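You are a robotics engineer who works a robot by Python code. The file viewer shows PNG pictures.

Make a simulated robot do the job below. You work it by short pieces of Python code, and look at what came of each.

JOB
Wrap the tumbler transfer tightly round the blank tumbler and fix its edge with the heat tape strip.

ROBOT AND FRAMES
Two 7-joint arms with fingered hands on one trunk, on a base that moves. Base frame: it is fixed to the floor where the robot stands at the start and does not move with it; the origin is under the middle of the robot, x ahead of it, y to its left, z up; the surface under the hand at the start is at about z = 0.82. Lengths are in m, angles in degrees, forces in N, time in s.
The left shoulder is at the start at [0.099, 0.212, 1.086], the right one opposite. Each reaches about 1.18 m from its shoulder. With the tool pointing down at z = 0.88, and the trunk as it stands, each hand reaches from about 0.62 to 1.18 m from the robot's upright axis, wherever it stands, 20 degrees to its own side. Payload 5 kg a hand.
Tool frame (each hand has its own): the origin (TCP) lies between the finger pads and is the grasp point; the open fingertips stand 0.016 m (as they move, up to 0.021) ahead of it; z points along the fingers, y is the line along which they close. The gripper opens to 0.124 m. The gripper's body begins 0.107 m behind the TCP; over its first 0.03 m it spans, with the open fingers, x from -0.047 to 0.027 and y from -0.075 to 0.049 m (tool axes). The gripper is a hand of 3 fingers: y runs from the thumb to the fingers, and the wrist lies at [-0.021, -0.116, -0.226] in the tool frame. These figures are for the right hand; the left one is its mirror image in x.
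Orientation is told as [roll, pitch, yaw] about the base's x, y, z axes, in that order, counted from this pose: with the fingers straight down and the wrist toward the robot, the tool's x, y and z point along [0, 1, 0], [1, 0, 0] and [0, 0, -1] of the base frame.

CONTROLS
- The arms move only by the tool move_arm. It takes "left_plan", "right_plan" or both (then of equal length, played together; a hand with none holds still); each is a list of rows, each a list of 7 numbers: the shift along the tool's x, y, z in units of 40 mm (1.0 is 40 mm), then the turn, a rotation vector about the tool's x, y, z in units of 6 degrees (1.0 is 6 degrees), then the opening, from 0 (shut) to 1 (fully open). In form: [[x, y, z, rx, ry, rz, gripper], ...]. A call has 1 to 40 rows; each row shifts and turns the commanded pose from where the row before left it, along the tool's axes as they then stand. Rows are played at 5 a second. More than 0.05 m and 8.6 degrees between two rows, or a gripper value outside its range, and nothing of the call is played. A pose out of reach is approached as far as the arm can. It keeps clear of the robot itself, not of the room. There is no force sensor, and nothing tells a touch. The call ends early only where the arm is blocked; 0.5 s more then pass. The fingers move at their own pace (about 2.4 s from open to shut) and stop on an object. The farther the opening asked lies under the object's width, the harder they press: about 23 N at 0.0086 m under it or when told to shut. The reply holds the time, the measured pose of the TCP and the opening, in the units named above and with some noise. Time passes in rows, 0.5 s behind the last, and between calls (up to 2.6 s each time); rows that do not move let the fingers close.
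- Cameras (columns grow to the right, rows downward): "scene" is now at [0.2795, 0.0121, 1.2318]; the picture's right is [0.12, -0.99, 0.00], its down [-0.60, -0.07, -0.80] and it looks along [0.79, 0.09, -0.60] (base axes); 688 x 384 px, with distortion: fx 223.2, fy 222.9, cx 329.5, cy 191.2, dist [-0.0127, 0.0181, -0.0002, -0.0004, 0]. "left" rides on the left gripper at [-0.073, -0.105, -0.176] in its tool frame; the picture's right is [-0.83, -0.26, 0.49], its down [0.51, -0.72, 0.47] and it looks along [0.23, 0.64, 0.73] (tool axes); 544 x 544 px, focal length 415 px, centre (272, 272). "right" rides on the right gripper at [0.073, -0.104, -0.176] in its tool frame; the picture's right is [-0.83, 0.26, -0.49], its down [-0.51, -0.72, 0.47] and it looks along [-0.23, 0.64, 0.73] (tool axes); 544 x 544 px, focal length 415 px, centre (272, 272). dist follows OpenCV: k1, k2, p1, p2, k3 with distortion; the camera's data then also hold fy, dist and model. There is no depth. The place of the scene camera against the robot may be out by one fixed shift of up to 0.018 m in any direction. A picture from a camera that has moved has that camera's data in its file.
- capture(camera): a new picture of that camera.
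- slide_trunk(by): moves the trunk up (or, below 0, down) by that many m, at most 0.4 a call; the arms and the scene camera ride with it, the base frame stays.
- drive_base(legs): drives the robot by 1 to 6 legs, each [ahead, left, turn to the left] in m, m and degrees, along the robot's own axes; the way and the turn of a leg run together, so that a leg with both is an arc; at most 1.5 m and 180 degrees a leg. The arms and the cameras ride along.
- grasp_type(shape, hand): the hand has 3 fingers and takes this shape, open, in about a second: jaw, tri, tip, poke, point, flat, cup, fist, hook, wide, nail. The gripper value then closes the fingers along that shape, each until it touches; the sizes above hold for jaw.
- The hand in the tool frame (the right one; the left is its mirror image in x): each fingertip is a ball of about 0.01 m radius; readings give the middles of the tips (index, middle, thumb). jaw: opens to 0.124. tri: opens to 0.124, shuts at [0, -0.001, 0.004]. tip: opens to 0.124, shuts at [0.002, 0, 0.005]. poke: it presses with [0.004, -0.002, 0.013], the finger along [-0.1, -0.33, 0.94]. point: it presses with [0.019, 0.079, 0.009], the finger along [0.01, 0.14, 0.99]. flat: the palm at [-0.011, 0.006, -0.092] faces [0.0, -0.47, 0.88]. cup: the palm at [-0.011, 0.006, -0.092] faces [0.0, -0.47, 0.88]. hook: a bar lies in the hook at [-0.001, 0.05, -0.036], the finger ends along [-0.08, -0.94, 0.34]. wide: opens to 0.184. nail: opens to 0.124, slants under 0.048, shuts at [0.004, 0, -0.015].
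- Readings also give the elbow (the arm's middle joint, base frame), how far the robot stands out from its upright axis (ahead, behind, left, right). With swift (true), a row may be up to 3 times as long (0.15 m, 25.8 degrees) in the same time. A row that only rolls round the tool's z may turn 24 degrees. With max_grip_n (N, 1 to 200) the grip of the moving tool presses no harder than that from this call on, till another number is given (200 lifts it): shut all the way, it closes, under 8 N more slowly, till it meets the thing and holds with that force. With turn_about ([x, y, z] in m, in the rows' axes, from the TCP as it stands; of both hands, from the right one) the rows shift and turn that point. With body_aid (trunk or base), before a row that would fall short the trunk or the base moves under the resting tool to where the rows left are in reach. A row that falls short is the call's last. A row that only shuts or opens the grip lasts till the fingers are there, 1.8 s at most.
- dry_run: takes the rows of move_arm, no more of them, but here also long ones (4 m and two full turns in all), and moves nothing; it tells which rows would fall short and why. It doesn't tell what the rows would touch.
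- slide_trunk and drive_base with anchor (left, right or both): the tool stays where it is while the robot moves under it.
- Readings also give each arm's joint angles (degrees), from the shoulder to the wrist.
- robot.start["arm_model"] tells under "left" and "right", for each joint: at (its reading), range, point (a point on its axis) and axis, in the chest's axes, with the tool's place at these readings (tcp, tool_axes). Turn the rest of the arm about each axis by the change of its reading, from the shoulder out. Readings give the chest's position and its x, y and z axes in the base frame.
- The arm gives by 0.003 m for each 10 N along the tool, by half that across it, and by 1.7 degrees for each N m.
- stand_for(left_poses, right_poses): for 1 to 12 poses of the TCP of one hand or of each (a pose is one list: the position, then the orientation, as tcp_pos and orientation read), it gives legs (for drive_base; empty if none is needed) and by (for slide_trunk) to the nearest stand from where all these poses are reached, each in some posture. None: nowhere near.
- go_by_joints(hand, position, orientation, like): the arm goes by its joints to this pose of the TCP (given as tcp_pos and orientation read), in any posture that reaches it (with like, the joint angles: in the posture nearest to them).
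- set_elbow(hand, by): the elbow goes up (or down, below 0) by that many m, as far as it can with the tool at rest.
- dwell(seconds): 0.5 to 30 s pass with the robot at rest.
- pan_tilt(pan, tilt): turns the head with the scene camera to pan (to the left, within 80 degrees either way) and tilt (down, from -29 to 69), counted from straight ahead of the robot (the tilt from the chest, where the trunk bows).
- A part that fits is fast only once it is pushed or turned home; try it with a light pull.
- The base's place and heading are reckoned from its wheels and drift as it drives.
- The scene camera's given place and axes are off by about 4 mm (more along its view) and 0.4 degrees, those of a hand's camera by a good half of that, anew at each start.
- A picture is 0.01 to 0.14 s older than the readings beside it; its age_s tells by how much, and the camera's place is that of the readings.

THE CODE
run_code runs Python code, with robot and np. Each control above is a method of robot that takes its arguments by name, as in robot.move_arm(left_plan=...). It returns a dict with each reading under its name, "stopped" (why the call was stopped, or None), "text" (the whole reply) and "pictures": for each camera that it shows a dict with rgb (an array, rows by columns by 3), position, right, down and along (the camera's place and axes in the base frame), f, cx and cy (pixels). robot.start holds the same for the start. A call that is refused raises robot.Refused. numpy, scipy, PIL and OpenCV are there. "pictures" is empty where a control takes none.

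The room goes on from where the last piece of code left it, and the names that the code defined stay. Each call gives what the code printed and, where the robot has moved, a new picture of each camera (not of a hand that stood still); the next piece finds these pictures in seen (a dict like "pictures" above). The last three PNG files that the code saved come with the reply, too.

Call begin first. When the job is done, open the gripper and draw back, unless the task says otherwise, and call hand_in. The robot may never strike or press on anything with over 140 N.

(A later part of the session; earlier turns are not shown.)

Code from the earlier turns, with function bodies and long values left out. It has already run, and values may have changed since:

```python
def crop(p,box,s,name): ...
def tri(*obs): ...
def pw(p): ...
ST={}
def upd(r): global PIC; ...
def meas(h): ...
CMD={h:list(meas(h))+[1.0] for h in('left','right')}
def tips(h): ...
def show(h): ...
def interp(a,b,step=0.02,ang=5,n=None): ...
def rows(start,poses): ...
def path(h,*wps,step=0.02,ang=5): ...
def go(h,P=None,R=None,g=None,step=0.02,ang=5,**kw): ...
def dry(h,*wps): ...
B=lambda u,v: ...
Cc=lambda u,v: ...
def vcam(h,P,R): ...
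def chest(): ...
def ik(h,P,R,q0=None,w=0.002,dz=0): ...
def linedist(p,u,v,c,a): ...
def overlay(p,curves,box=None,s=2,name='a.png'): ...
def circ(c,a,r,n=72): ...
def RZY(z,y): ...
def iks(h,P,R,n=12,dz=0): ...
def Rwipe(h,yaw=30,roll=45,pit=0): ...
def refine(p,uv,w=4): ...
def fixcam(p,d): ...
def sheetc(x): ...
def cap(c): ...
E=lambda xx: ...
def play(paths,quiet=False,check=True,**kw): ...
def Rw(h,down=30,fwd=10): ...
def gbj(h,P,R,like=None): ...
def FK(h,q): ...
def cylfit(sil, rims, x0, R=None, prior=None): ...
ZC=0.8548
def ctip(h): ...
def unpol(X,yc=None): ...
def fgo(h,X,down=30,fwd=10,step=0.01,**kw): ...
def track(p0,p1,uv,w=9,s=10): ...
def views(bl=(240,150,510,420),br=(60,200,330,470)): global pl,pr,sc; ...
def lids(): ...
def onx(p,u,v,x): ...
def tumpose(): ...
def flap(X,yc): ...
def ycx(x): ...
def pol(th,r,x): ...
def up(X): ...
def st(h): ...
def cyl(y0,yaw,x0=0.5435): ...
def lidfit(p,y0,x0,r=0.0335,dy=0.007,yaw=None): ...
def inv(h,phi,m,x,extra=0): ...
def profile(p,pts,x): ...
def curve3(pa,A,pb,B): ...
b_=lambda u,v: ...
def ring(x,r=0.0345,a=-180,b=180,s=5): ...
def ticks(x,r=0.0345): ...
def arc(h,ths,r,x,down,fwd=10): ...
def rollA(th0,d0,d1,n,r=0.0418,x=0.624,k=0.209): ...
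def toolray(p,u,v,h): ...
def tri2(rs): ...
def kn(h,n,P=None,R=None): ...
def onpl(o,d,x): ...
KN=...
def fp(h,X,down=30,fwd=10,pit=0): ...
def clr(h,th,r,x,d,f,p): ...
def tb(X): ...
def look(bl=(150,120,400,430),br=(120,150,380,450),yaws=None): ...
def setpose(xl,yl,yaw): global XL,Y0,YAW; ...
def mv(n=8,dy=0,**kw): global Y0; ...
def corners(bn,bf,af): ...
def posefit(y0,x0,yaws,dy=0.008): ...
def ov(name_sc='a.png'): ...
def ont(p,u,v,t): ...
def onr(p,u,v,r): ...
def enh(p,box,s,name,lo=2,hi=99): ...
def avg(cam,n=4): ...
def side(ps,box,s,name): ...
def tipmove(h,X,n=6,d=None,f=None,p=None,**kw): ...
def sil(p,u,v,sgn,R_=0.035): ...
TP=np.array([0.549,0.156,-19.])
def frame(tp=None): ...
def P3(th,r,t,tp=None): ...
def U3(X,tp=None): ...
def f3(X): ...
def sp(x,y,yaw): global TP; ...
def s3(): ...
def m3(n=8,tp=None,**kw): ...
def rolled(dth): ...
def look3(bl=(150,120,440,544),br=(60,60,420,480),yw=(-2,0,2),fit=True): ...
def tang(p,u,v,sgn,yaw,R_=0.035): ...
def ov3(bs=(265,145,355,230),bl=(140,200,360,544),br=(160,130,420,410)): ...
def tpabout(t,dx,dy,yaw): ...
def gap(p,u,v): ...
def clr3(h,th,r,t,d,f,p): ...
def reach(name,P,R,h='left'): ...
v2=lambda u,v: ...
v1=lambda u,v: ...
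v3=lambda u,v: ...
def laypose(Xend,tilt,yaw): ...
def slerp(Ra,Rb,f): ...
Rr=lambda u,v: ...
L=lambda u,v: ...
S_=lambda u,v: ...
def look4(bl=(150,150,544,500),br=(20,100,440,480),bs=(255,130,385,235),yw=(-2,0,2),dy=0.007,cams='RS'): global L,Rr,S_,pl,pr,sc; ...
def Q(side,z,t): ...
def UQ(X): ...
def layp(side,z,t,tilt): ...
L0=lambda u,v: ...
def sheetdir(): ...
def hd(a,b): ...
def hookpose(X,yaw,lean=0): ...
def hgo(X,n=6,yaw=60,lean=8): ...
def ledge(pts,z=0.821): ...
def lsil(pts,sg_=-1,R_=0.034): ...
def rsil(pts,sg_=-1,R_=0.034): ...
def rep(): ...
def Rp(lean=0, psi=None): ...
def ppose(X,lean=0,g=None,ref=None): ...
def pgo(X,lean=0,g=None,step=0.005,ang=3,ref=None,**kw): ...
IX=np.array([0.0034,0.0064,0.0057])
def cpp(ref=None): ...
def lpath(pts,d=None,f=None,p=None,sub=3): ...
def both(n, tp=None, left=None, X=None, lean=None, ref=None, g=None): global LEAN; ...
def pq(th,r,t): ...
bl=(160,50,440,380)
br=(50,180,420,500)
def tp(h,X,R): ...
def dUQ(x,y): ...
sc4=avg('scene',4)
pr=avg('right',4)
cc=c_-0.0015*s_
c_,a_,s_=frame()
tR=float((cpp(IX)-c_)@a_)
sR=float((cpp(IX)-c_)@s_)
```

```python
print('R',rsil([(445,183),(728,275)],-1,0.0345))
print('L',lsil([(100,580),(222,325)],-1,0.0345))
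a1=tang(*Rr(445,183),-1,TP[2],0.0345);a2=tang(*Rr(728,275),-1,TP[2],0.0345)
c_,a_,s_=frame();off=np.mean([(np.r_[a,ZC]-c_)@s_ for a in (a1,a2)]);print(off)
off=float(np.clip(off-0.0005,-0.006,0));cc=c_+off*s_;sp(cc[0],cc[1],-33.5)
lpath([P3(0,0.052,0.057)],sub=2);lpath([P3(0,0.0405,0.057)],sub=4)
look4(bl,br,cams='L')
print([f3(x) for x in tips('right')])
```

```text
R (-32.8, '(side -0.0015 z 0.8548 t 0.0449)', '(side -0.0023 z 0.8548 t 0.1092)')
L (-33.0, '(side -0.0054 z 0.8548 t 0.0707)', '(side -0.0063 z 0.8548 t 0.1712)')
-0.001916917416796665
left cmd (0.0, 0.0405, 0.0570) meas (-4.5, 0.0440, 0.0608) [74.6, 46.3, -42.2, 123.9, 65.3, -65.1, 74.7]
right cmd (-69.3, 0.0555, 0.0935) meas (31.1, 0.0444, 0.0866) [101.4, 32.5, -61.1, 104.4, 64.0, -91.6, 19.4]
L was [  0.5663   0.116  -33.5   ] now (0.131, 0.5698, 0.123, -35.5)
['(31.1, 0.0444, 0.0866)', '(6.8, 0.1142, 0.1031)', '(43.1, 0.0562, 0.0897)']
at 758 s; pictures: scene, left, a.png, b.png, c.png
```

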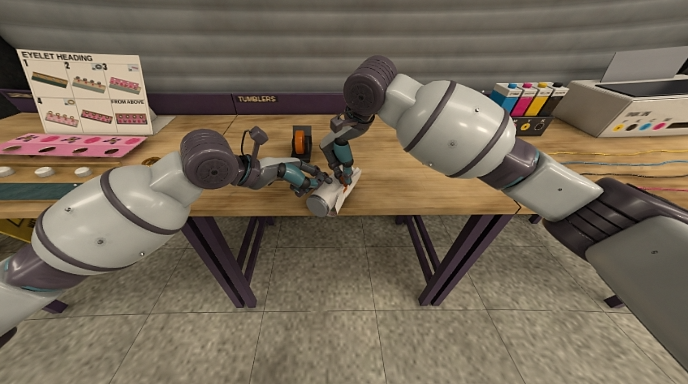

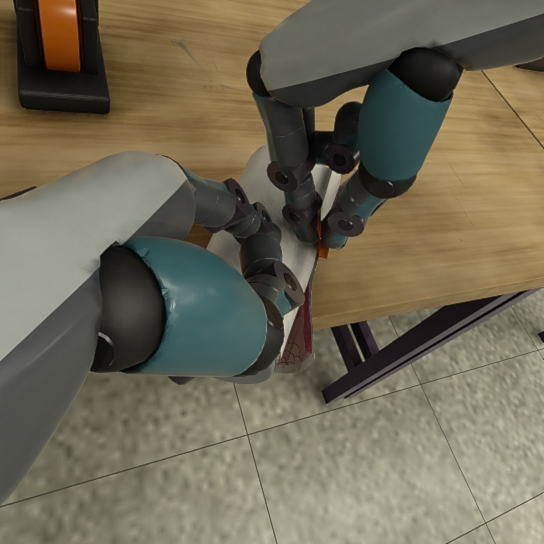

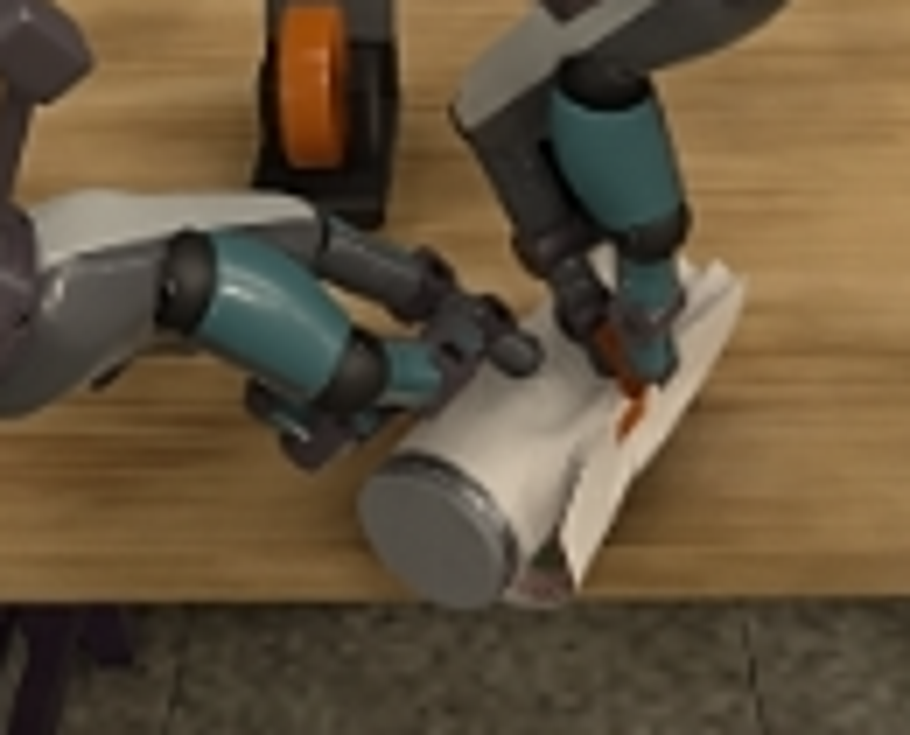

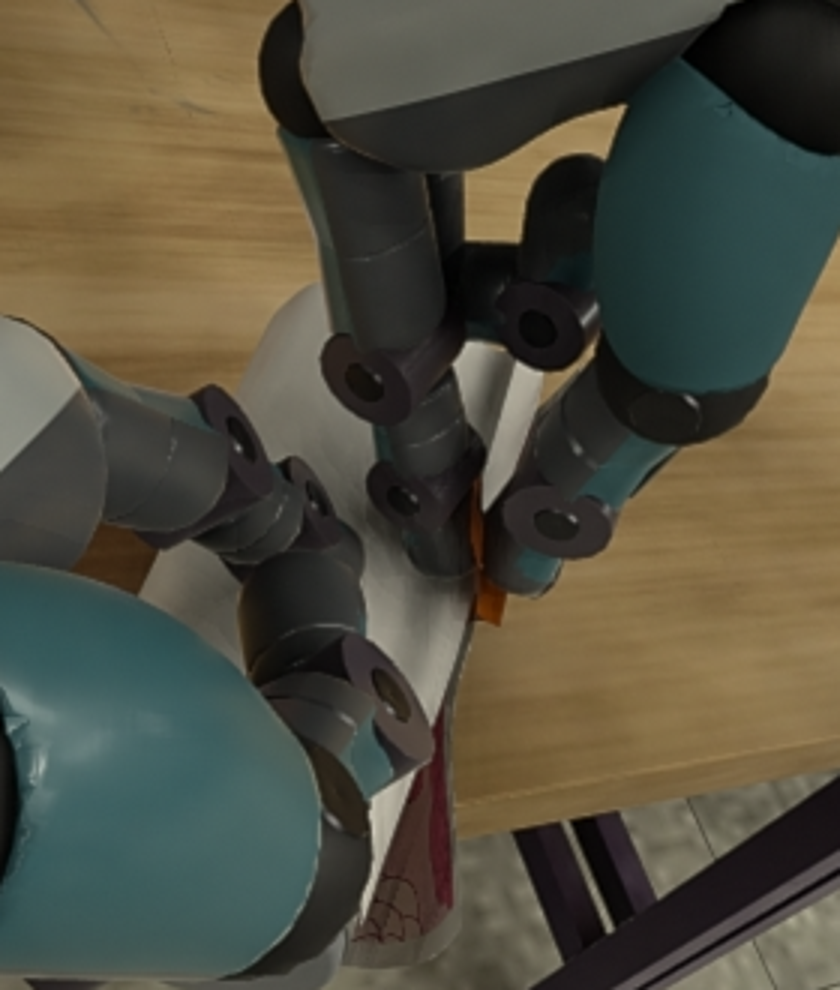

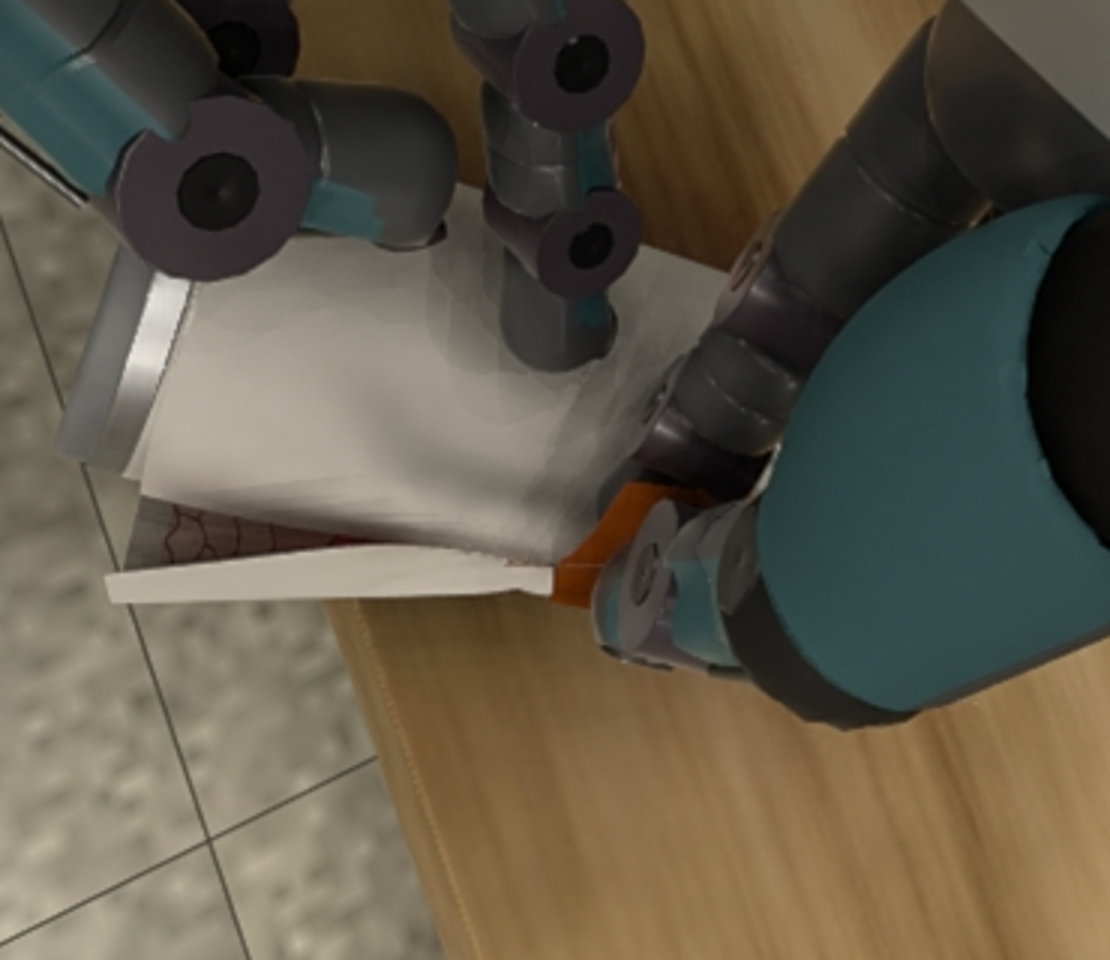

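```python
c_,a_,s_=frame();tR=float((cpp()-c_)@a_);print(UQ(cpp()))
both(5,X=(0.038,ZC+0.050,tR),lean=4)
look4(bl,br,cams='')
print([UQ(x) for x in tips('right')])
```

```text
(side 0.0278 z 0.8914 t 0.0900)
left cmd (0.0, 0.0405, 0.0570) meas (-6.1, 0.0433, 0.0617) [75.2, 46.8, -42.8, 124.0, 65.3, -64.4, 74.9]
right cmd (-41.0, 0.0664, 0.0935) meas (32.6, 0.0606, 0.0897) [97.3, 38.8, -56.7, 111.4, 63.4, -81.3, 20.4]
['(side 0.0326 z 0.9058 t 0.0897)', '(side 0.0402 z 0.9816 t 0.1040)', '(side 0.0500 z 0.9075 t 0.0915)']
at 759 s; pictures: scene, right, a.png, b.png, c.png
```

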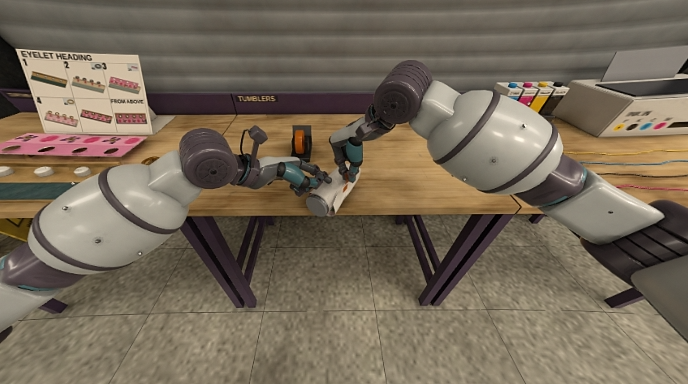

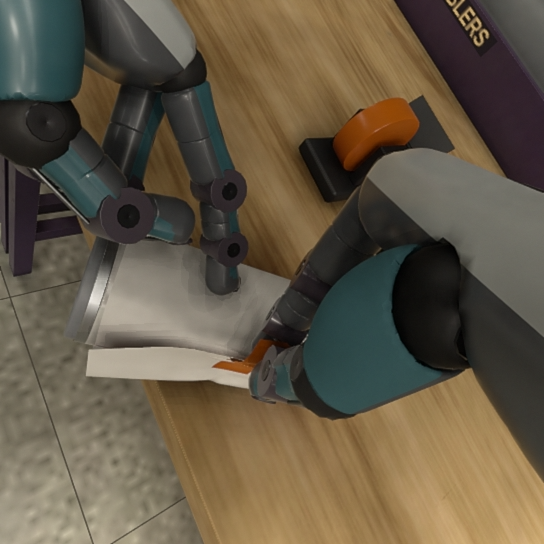

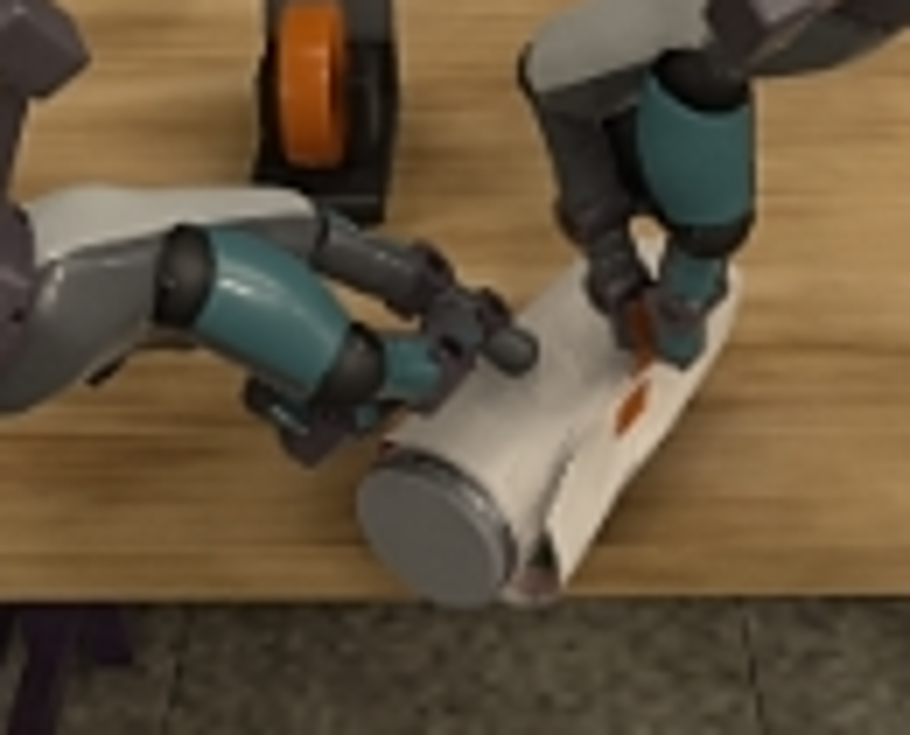

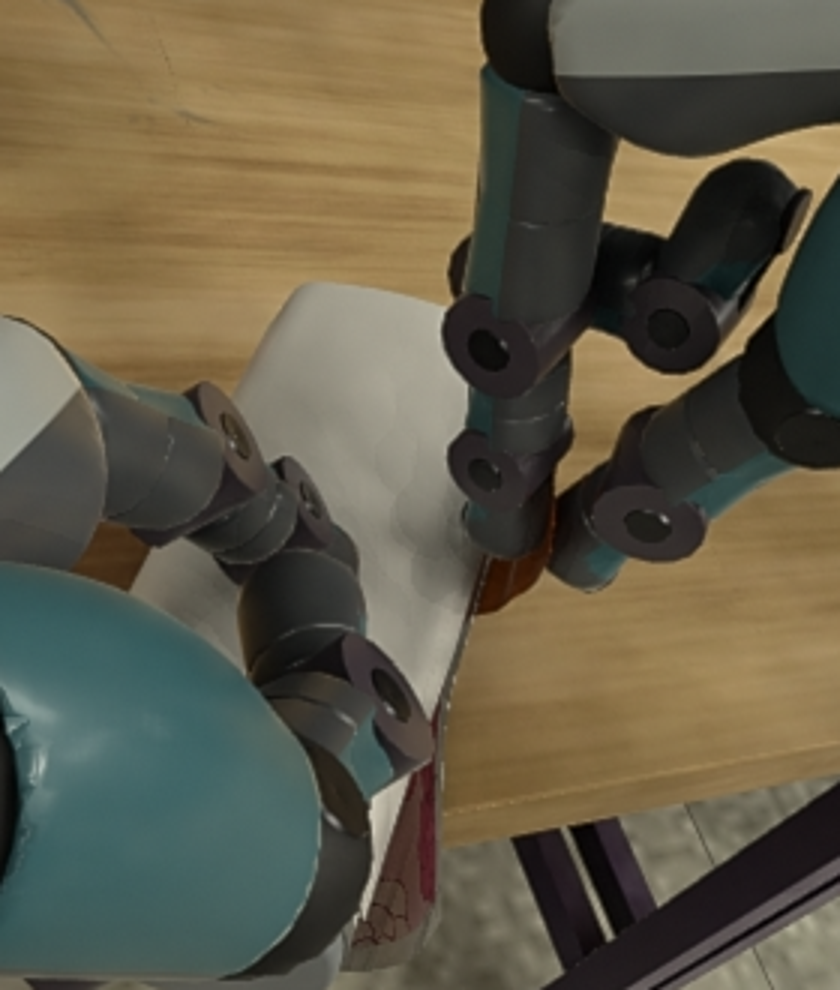

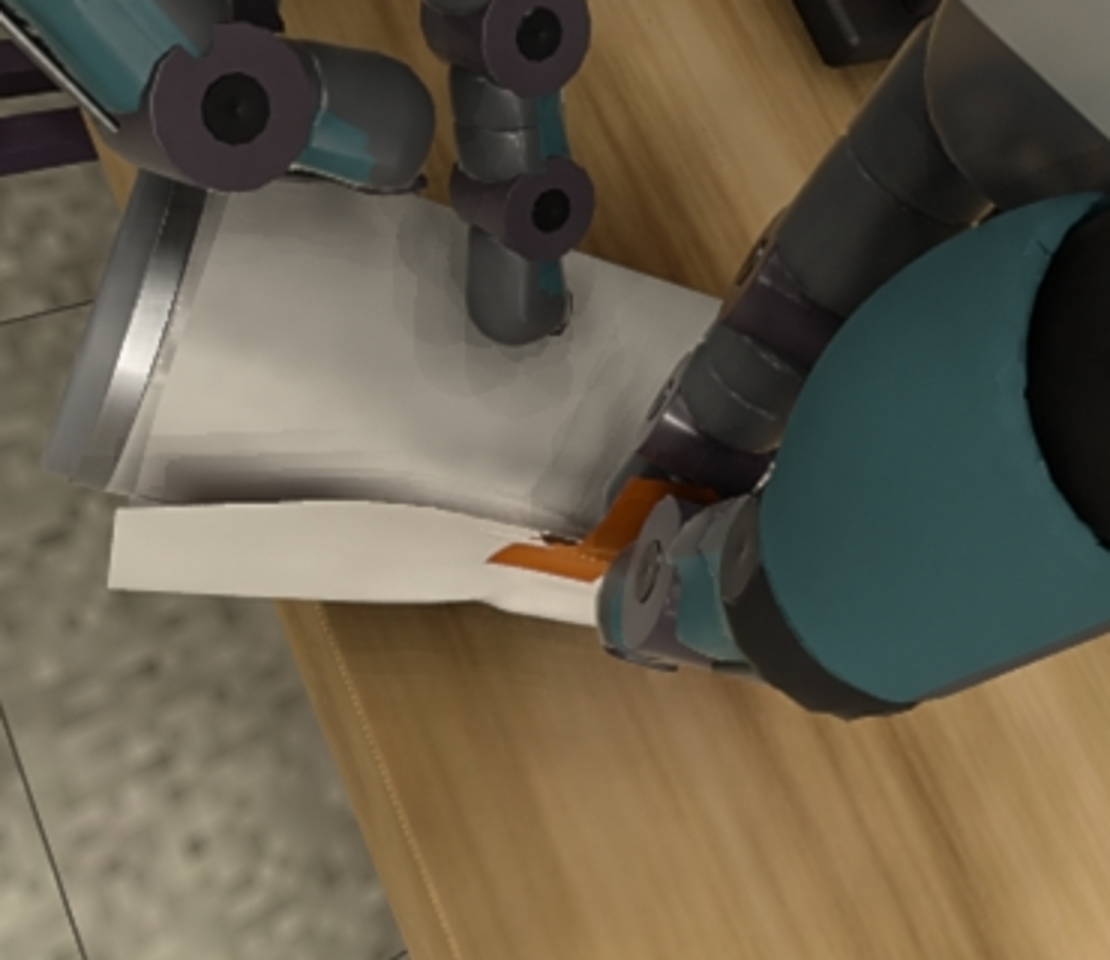

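```python
both(6,X=(0.044,ZC+0.060,tR),lean=-8)
look4(bl,br,cams='')
print([UQ(x) for x in tips('right')])
```

```text
left cmd (0.0, 0.0405, 0.0570) meas (-5.6, 0.0436, 0.0585) [75.2, 46.9, -42.7, 124.0, 65.3, -64.4, 75.0]
right cmd (-24.9, 0.0849, 0.0935) meas (31.7, 0.0731, 0.0899) [91.1, 44.0, -51.6, 116.5, 62.1, -69.8, 20.5]
['(side 0.0385 z 0.9170 t 0.0899)', '(side 0.0615 z 0.9894 t 0.1045)', '(side 0.0568 z 0.9149 t 0.0917)']
at 761 s; pictures: scene, right, left, a.png, b.png, c.png
```

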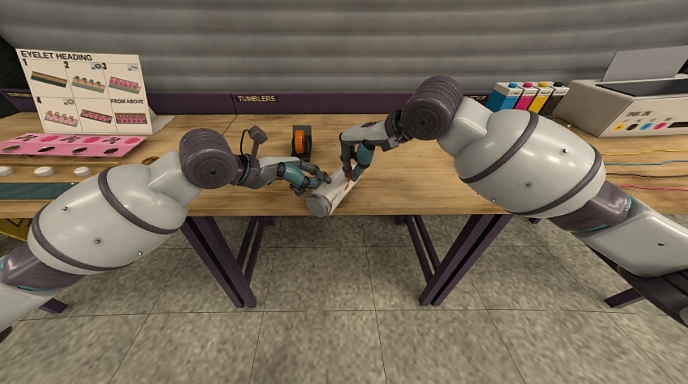

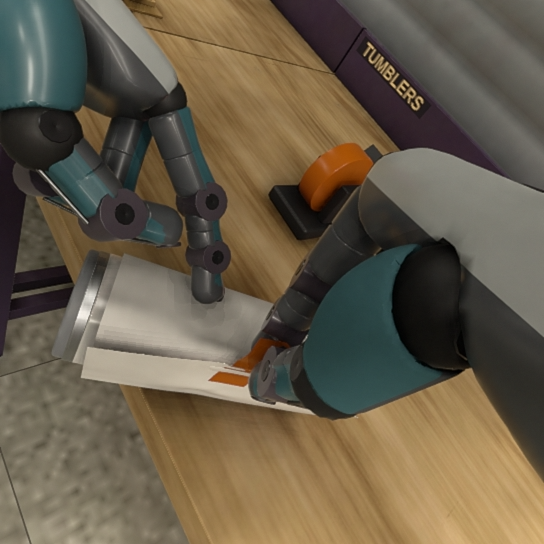

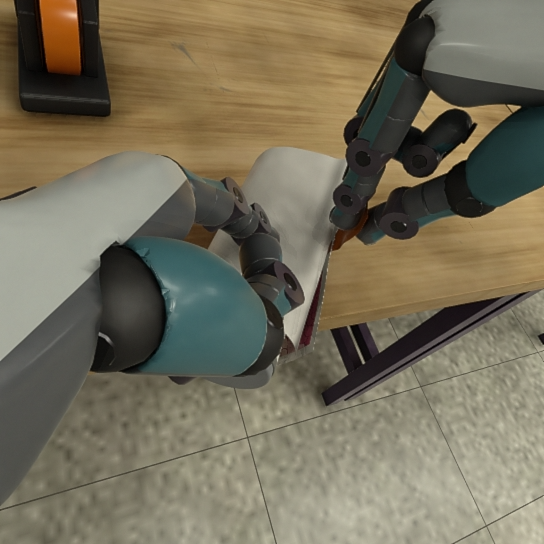

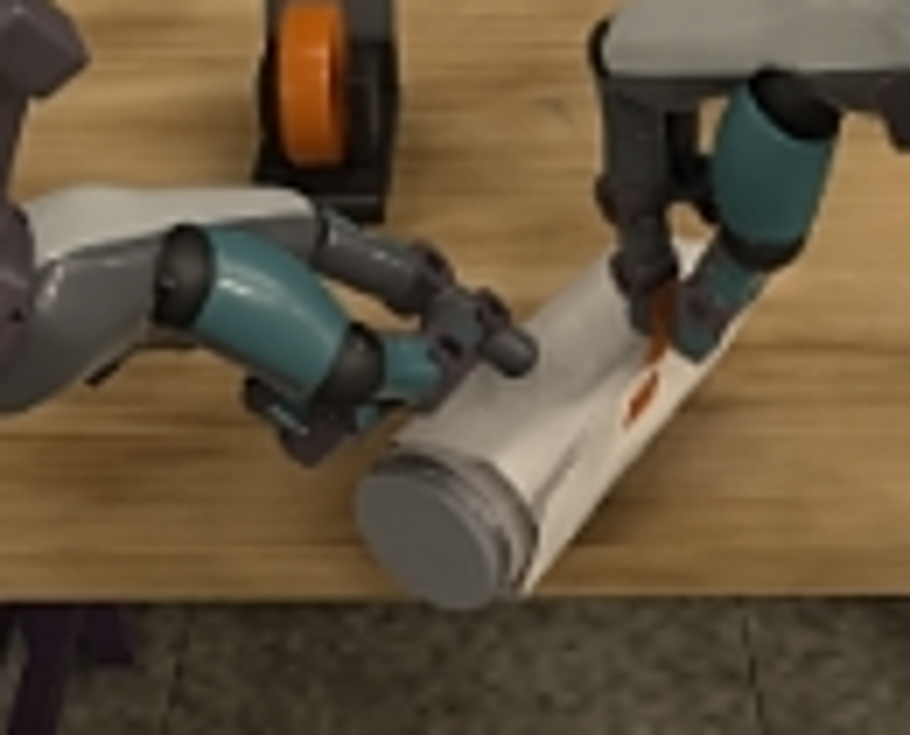

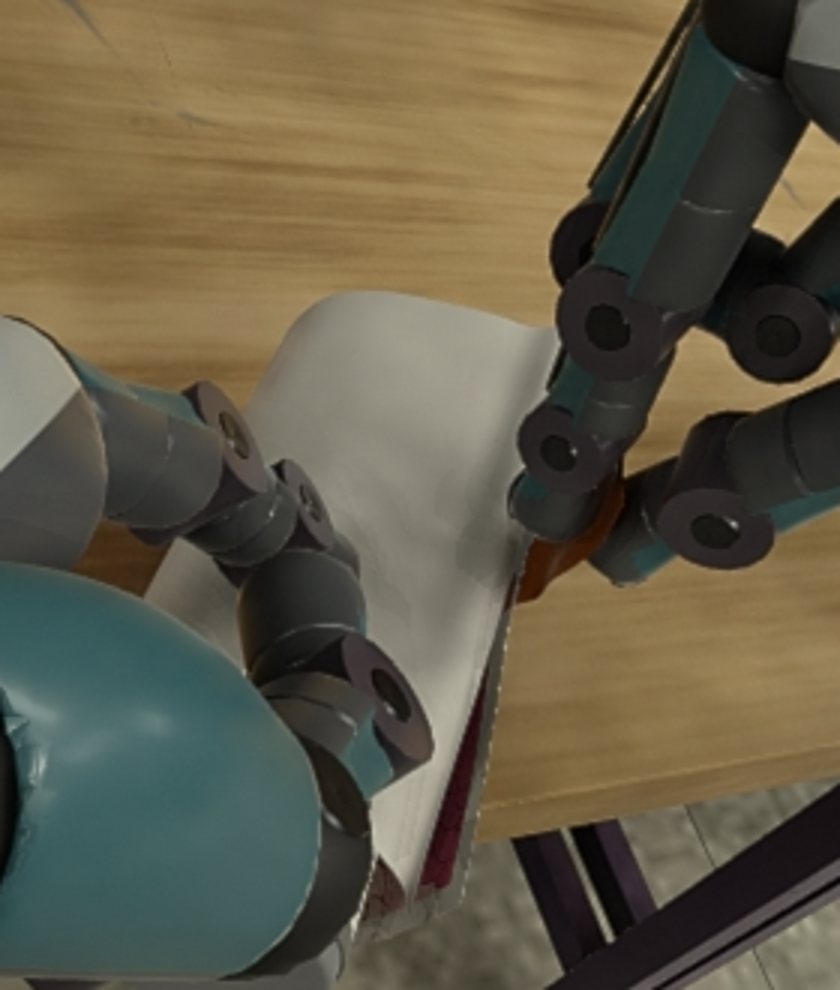

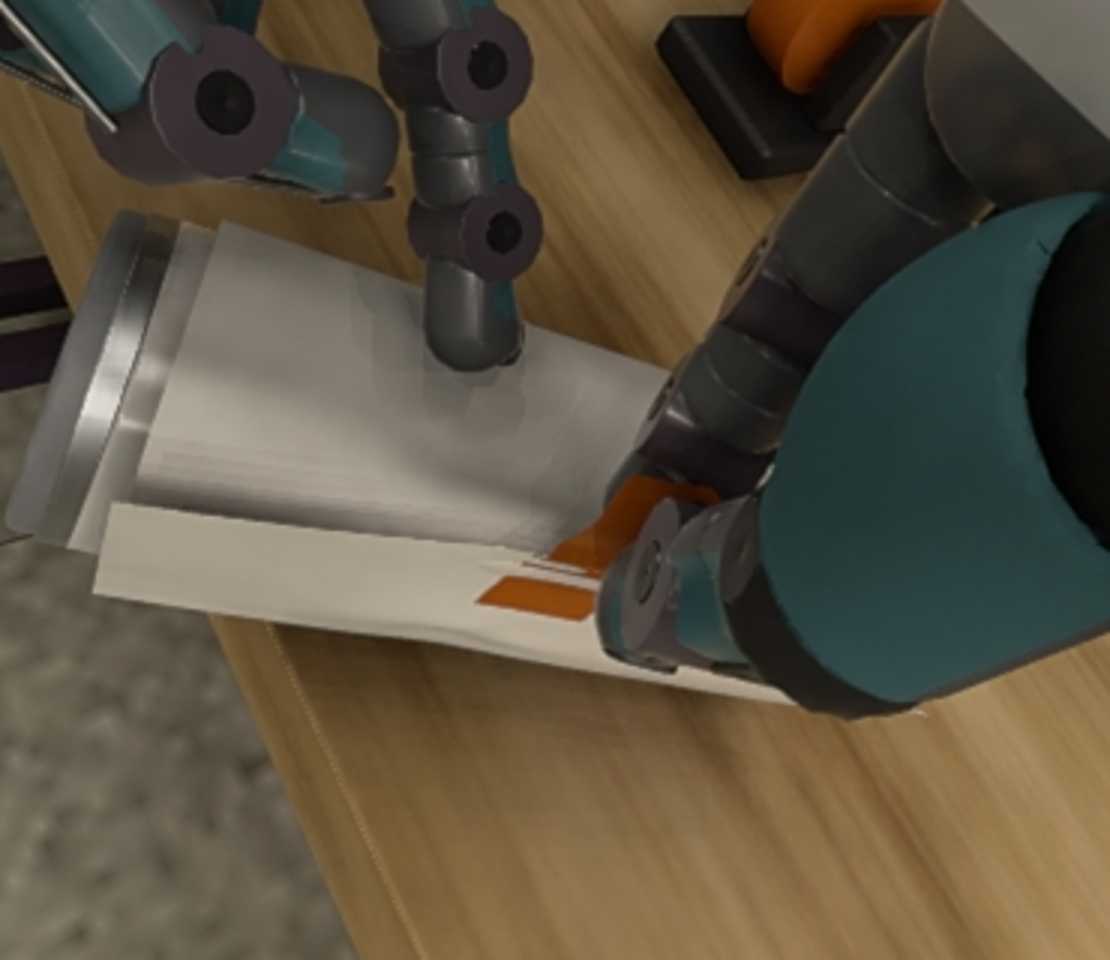

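```python
sc4=avg('scene',4);pl=avg('left',4);pr=avg('right',4)
for nm,p in (('S',sc4),('L',pl),('R',pr)):
    for dx in (-0.007,0.0):
        f_=lidfit(p,TP[1],TP[0]+dx,dy=0.007,yaw=-37);print(nm,f_,dUQ(*f_[:2]))
print('R',rsil([(225,221),(668,370)],-1,0.0345), 'body',rsil([(150,214),(215,231)],-1,0.034))
print('L',lsil([(145,595),(292,325)],-1,0.0345))
E1,e=tri(Rr(113,503),S_(538,510));print('B near corner',f3(E1),UQ(E1),e)
K1,e=tri(Rr(94,593),S_(527,595));print('B near crease',f3(K1),UQ(K1),e,np.linalg.norm(E1-K1))
E3,e=tri(Rr(548,557),L(520,603));print('root',f3(E3),UQ(E3),e)
crop(sc4,(300,160,370,222),14,'a.png');crop(pl,(230,130,385,390),4,'b.png');crop(pr,(195,325,285,405),10,'c.png')
```

```text
S (0.5603, 0.121, 0.073) (side -0.0008 z 0.8548 t -0.0077)
S (0.5613, 0.121, 0.069) (side -0.0014 z 0.8548 t -0.0069)
L (0.5628, 0.123, 0.108) (side -0.0039 z 0.8548 t -0.0067)
L (0.5713, 0.123, 0.116) (side -0.0086 z 0.8548 t 0.0004)
R (0.5618, 0.1174, 0.069) (side 0.0013 z 0.8548 t -0.0045)
R (0.5618, 0.1174, 0.069) (side 0.0013 z 0.8548 t -0.0045)
R (-35.9, '(side -0.0032 z 0.8548 t 0.0110)', '(side 0.0013 z 0.8548 t 0.1172)') body (-30.7, '(side 0.0002 z 0.8548 t -0.0032)', '(side -0.0004 z 0.8548 t 0.0097)')
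L (-36.2, '(side -0.0034 z 0.8548 t 0.0696)', '(side 0.0019 z 0.8548 t 0.1817)')
B near corner (55.5, 0.0510, 0.0047) (side 0.0420 z 0.8837 t 0.0047) [0.0005, 0.0005]
B near crease (126.1, 0.0423, 0.0090) (side 0.0342 z 0.8299 t 0.0090) [0.0002, 0.0002] 0.05459007182493715
root (45.3, 0.0579, 0.0792) (side 0.0412 z 0.8955 t 0.0792) [0.0006, 0.0006]
at 761 s; pictures: a.png, b.png, c.png
```

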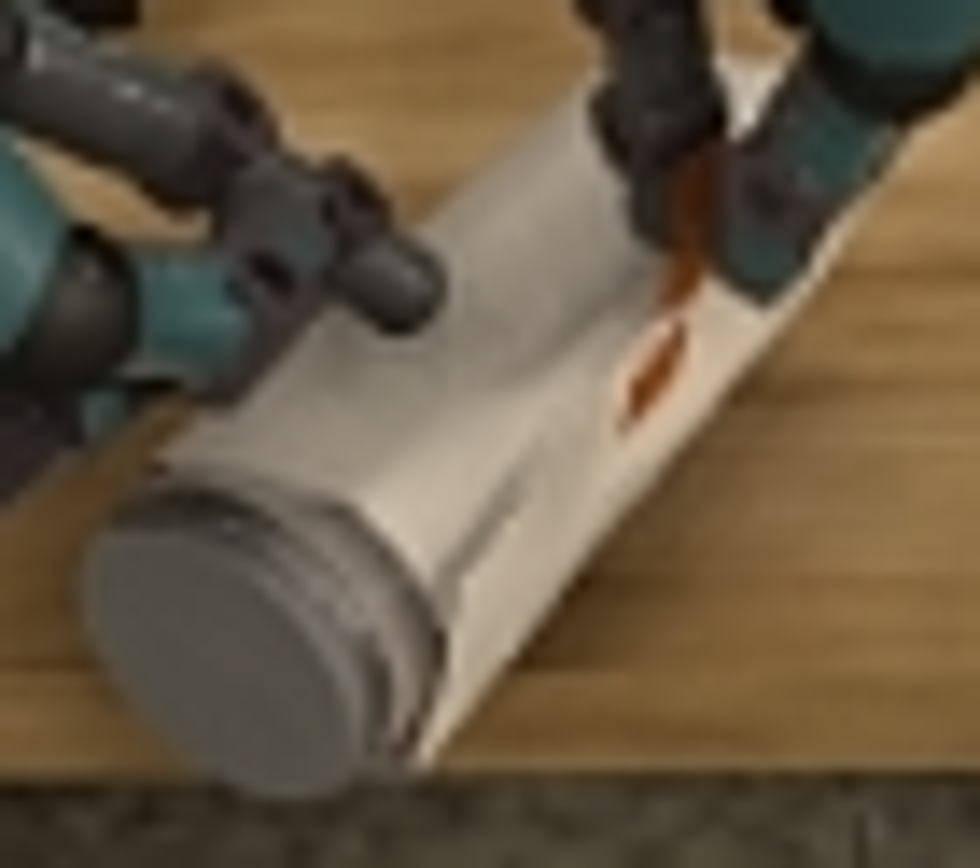

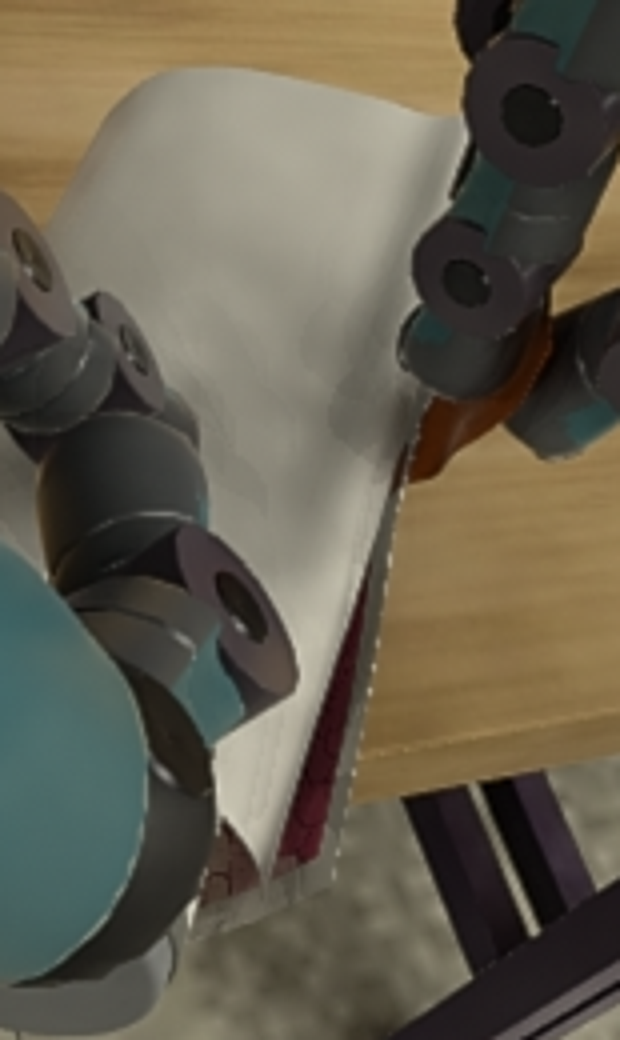

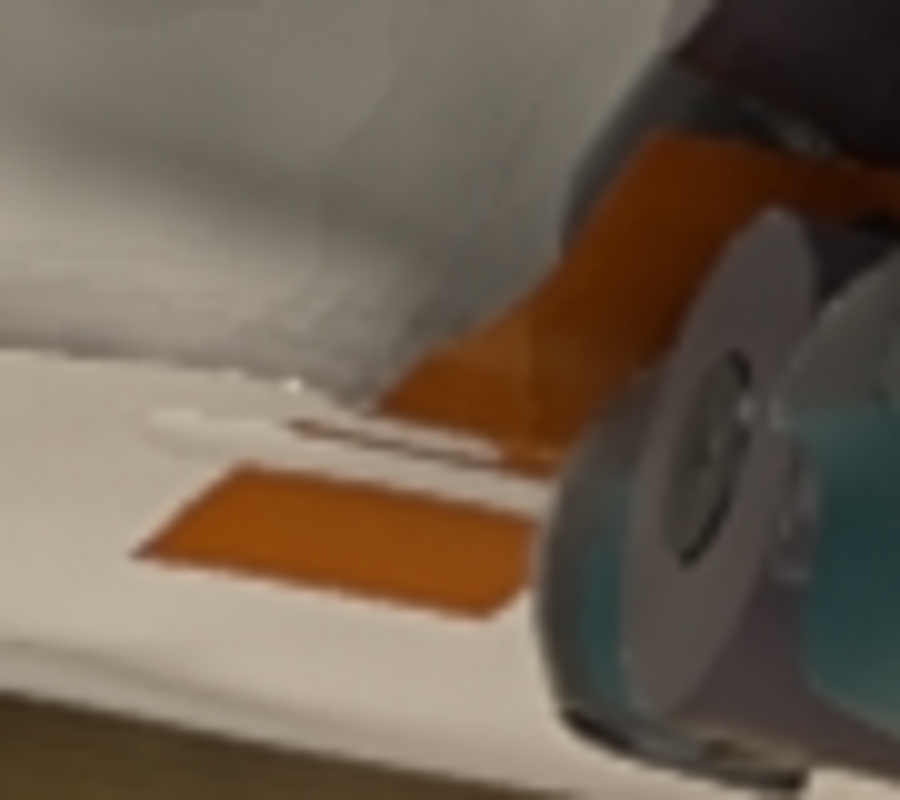

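```python
c_,a_,s_=frame();cc=c_-0.002*s_-0.006*a_;sp(cc[0],cc[1],-36)
c_,a_,s_=frame();print(UQ(cpp()),UQ(cpp(IX)),f3(ctip('left')));tR=float((cpp(IX)-c_)@a_)
both(7,X=(0.018,ZC+0.050,tR-0.002),lean=8,ref=IX)
both(5,X=(0.0125,ZC+0.0385,tR-0.004),lean=14,ref=IX)
look4(bl,br,cams='')
print([f3(x) for x in tips('right')])
```

```text
(side 0.0418 z 0.9148 t 0.0979) (side 0.0330 z 0.9157 t 0.0980) (-1.1, 0.0405, 0.0630)
left cmd (-1.1, 0.0405, 0.0630) meas (-9.8, 0.0421, 0.0641) [75.3, 46.8, -42.8, 124.0, 65.4, -64.7, 75.2]
right cmd (-65.7, 0.0652, 0.0970) meas (20.3, 0.0470, 0.0937) [101.2, 32.7, -60.2, 105.5, 63.2, -91.0, 22.5]
['(20.3, 0.0470, 0.0937)', '(4.7, 0.1193, 0.1085)', '(34.3, 0.0569, 0.0964)']
at 765 s; pictures: scene, right, left, a.png, b.png, c.png
```

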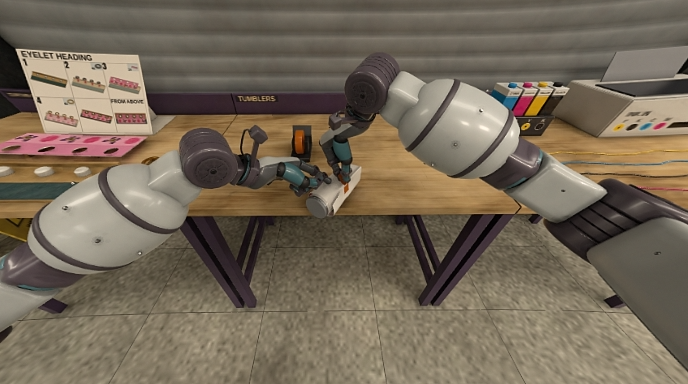

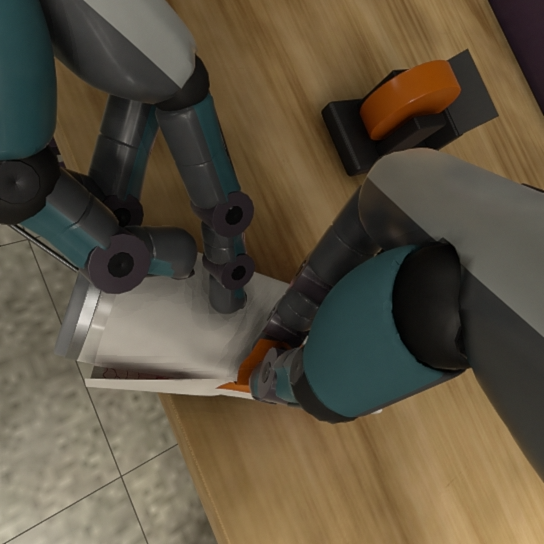

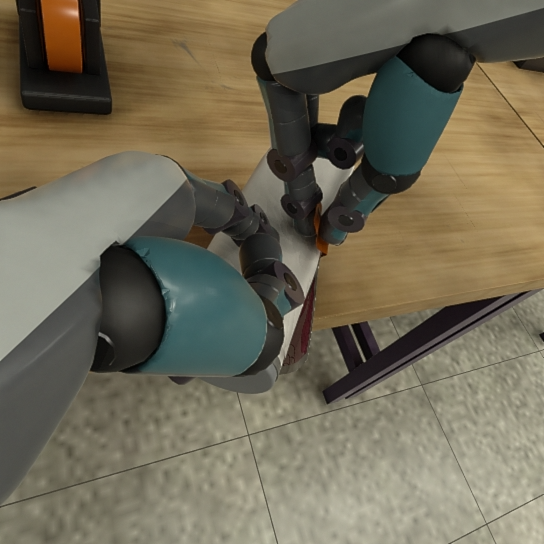

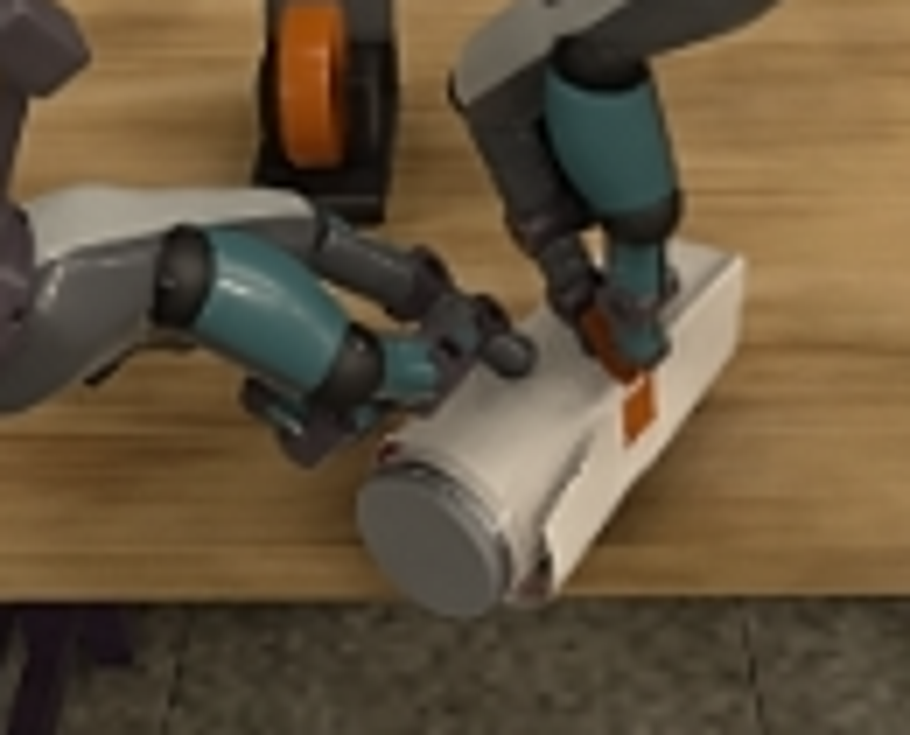

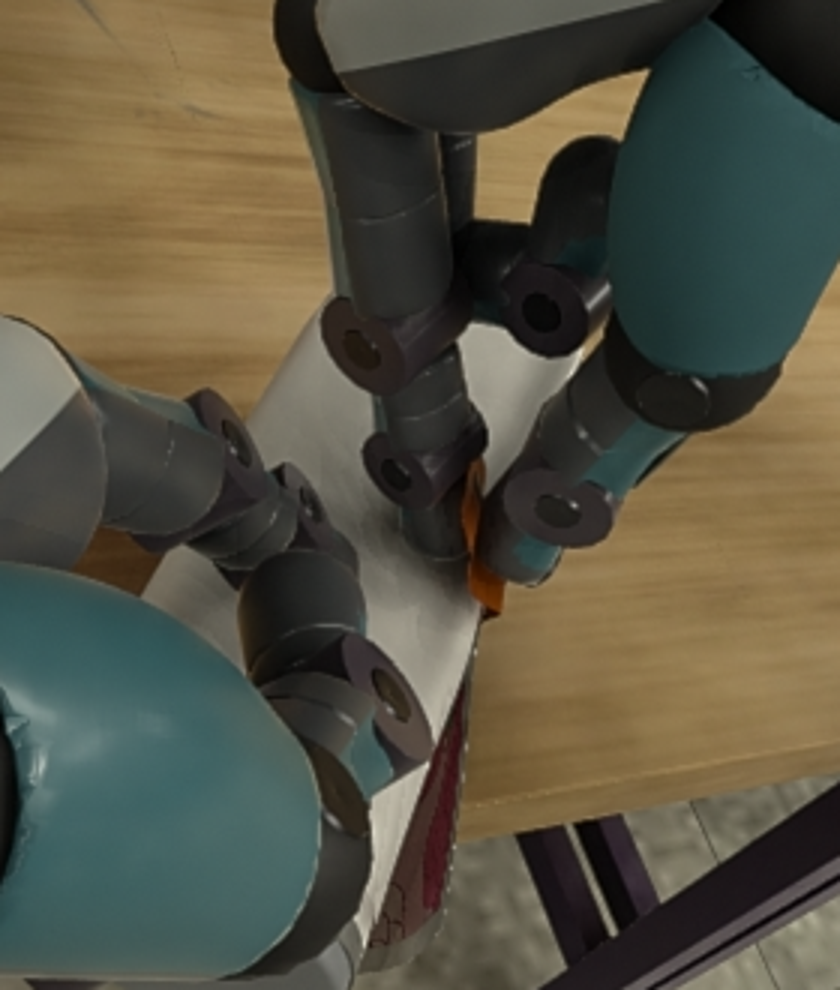

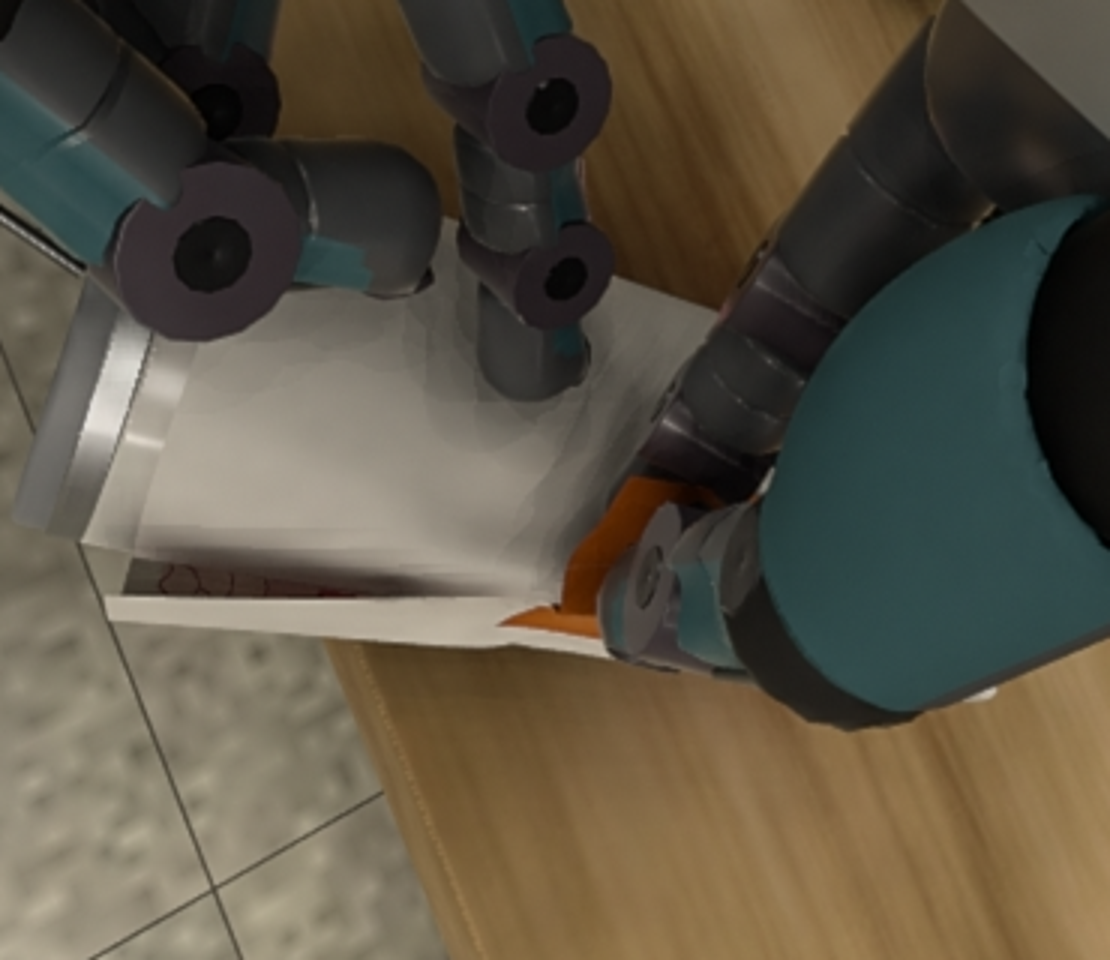

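```python
print(KN.keys() if isinstance(KN,dict) else KN)
for (d,f,p) in [(44,-9,8),(44,10,8),(44,20,8),(35,20,8),(55,20,8),(55,10,8)]:
    for X_ in (Q(-0.002,0.860,-0.03),Q(-0.002,0.860,0.0)):
        w=fp('left',X_,d,f,p);zt=w[1][:,2];c_,a_,s_=frame()
        print((d,f,p),ik('left',w[0],w[1])[:3],'dir a/s',round(zt@a_,2),round(zt@s_,2),[n+UQ(kn('left',n,w[0],w[1])) for n in ['PIP','thumb']])
sc4=avg('scene',4);pl=avg('left',4);pr=avg('right',4)
for nm,p in (('S',sc4),('L',pl),('R',pr)):
    f_=lidfit(p,TP[1],TP[0]-0.004,dy=0.007,yaw=-37);print(nm,f_,dUQ(*f_[:2]))
print('R',rsil([(445,218),(718,310)],-1,0.0345));print('L',lsil([(142,597),(320,310)],-1,0.0345))
```

```text
dict_keys(['PIP', 'DIP', 'thumb', 'TJ'])
(44, -9, 8) (array([ 65.,  59., -40., 133.,  68., -56.,  74.]), np.float64(0.0), np.float64(0.0)) dir a/s 0.22 0.72 ['PIP(side -0.0278 z 0.8705 t -0.0928)', 'thumb(side -0.0048 z 0.8936 t -0.0689)']
(44, -9, 8) (array([ 67.,  55., -41., 130.,  67., -59.,  74.]), np.float64(0.0), np.float64(0.0)) dir a/s 0.22 0.72 ['PIP(side -0.0278 z 0.8705 t -0.0628)', 'thumb(side -0.0048 z 0.8936 t -0.0389)']
(44, 10, 8) (array([ 52.,  53., -36., 142.,  32., -61.,  90.]), np.float64(0.0), np.float64(0.0)) dir a/s 0.48 0.53 ['PIP(side -0.0111 z 0.8623 t -0.0980)', 'thumb(side 0.0098 z 0.8860 t -0.0729)']
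(44, 10, 8) (array([ 55.,  49., -38., 139.,  32., -62.,  90.]), np.float64(0.0), np.float64(0.0)) dir a/s 0.48 0.53 ['PIP(side -0.0111 z 0.8623 t -0.0680)', 'thumb(side 0.0098 z 0.8860 t -0.0429)']
(44, 20, 8) (array([ 43.,  45., -33., 142.,  16., -62.,  89.]), np.float64(10.6), np.float64(2.1)) dir a/s 0.6 0.4 ['PIP(side -0.0026 z 0.8567 t -0.0986)', 'thumb(side 0.0172 z 0.8809 t -0.0730)']
(44, 20, 8) (array([ 49.,  43., -38., 141.,  13., -66.,  93.]), np.float64(0.0), np.float64(0.0)) dir a/s 0.6 0.4 ['PIP(side -0.0026 z 0.8567 t -0.0686)', 'thumb(side 0.0172 z 0.8809 t -0.0430)']
(35, 20, 8) (array([ 35.,  39., -26., 142.,  16., -56.,  89.]), np.float64(4.8), np.float64(1.0)) dir a/s 0.67 0.47 ['PIP(side -0.0003 z 0.8505 t -0.0980)', 'thumb(side 0.0156 z 0.8792 t -0.0744)']
(35, 20, 8) (array([ 41.,  39., -31., 140.,  14., -59.,  92.]), np.float64(0.0), np.float64(0.0)) dir a/s 0.67 0.47 ['PIP(side -0.0003 z 0.8505 t -0.0680)', 'thumb(side 0.0156 z 0.8792 t -0.0444)']
(55, 20, 8) (array([ 56.,  48., -43., 142.,  18., -71.,  89.]), np.float64(15.9), np.float64(2.8)) dir a/s 0.5 0.3 ['PIP(side -0.0044 z 0.8647 t -0.0985)', 'thumb(side 0.0194 z 0.8825 t -0.0711)']
(55, 20, 8) (array([ 59.,  45., -46., 142.,  14., -75.,  90.]), np.float64(0.0), np.float64(0.0)) dir a/s 0.5 0.3 ['PIP(side -0.0044 z 0.8647 t -0.0685)', 'thumb(side 0.0194 z 0.8825 t -0.0411)']
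(55, 10, 8) (array([ 62.,  53., -44., 142.,  33., -71.,  88.]), np.float64(2.9), np.float64(0.7)) dir a/s 0.38 0.42 ['PIP(side -0.0119 z 0.8714 t -0.0970)', 'thumb(side 0.0129 z 0.8886 t -0.0702)']
(55, 10, 8) (array([ 65.,  49., -45., 139.,  32., -73.,  87.]), np.float64(0.0), np.float64(0.0)) dir a/s 0.38 0.42 ['PIP(side -0.0119 z 0.8714 t -0.0670)', 'thumb(side 0.0129 z 0.8886 t -0.0402)']
S (0.5564, 0.1208, 0.07) (side 0.0037 z 0.8548 t -0.0047)
L (0.5584, 0.1212, 0.106) (side 0.0022 z 0.8548 t -0.0033)
R (0.5559, 0.1192, 0.049) (side 0.0053 z 0.8548 t -0.0042)
R (-36.7, '(side -0.0022 z 0.8548 t 0.0522)', '(side -0.0014 z 0.8548 t 0.1161)')
L (-38.8, '(side -0.0046 z 0.8548 t 0.0716)', '(side 0.0014 z 0.8548 t 0.1948)')
at 765 s; pictures: none, as the robot has not moved
```

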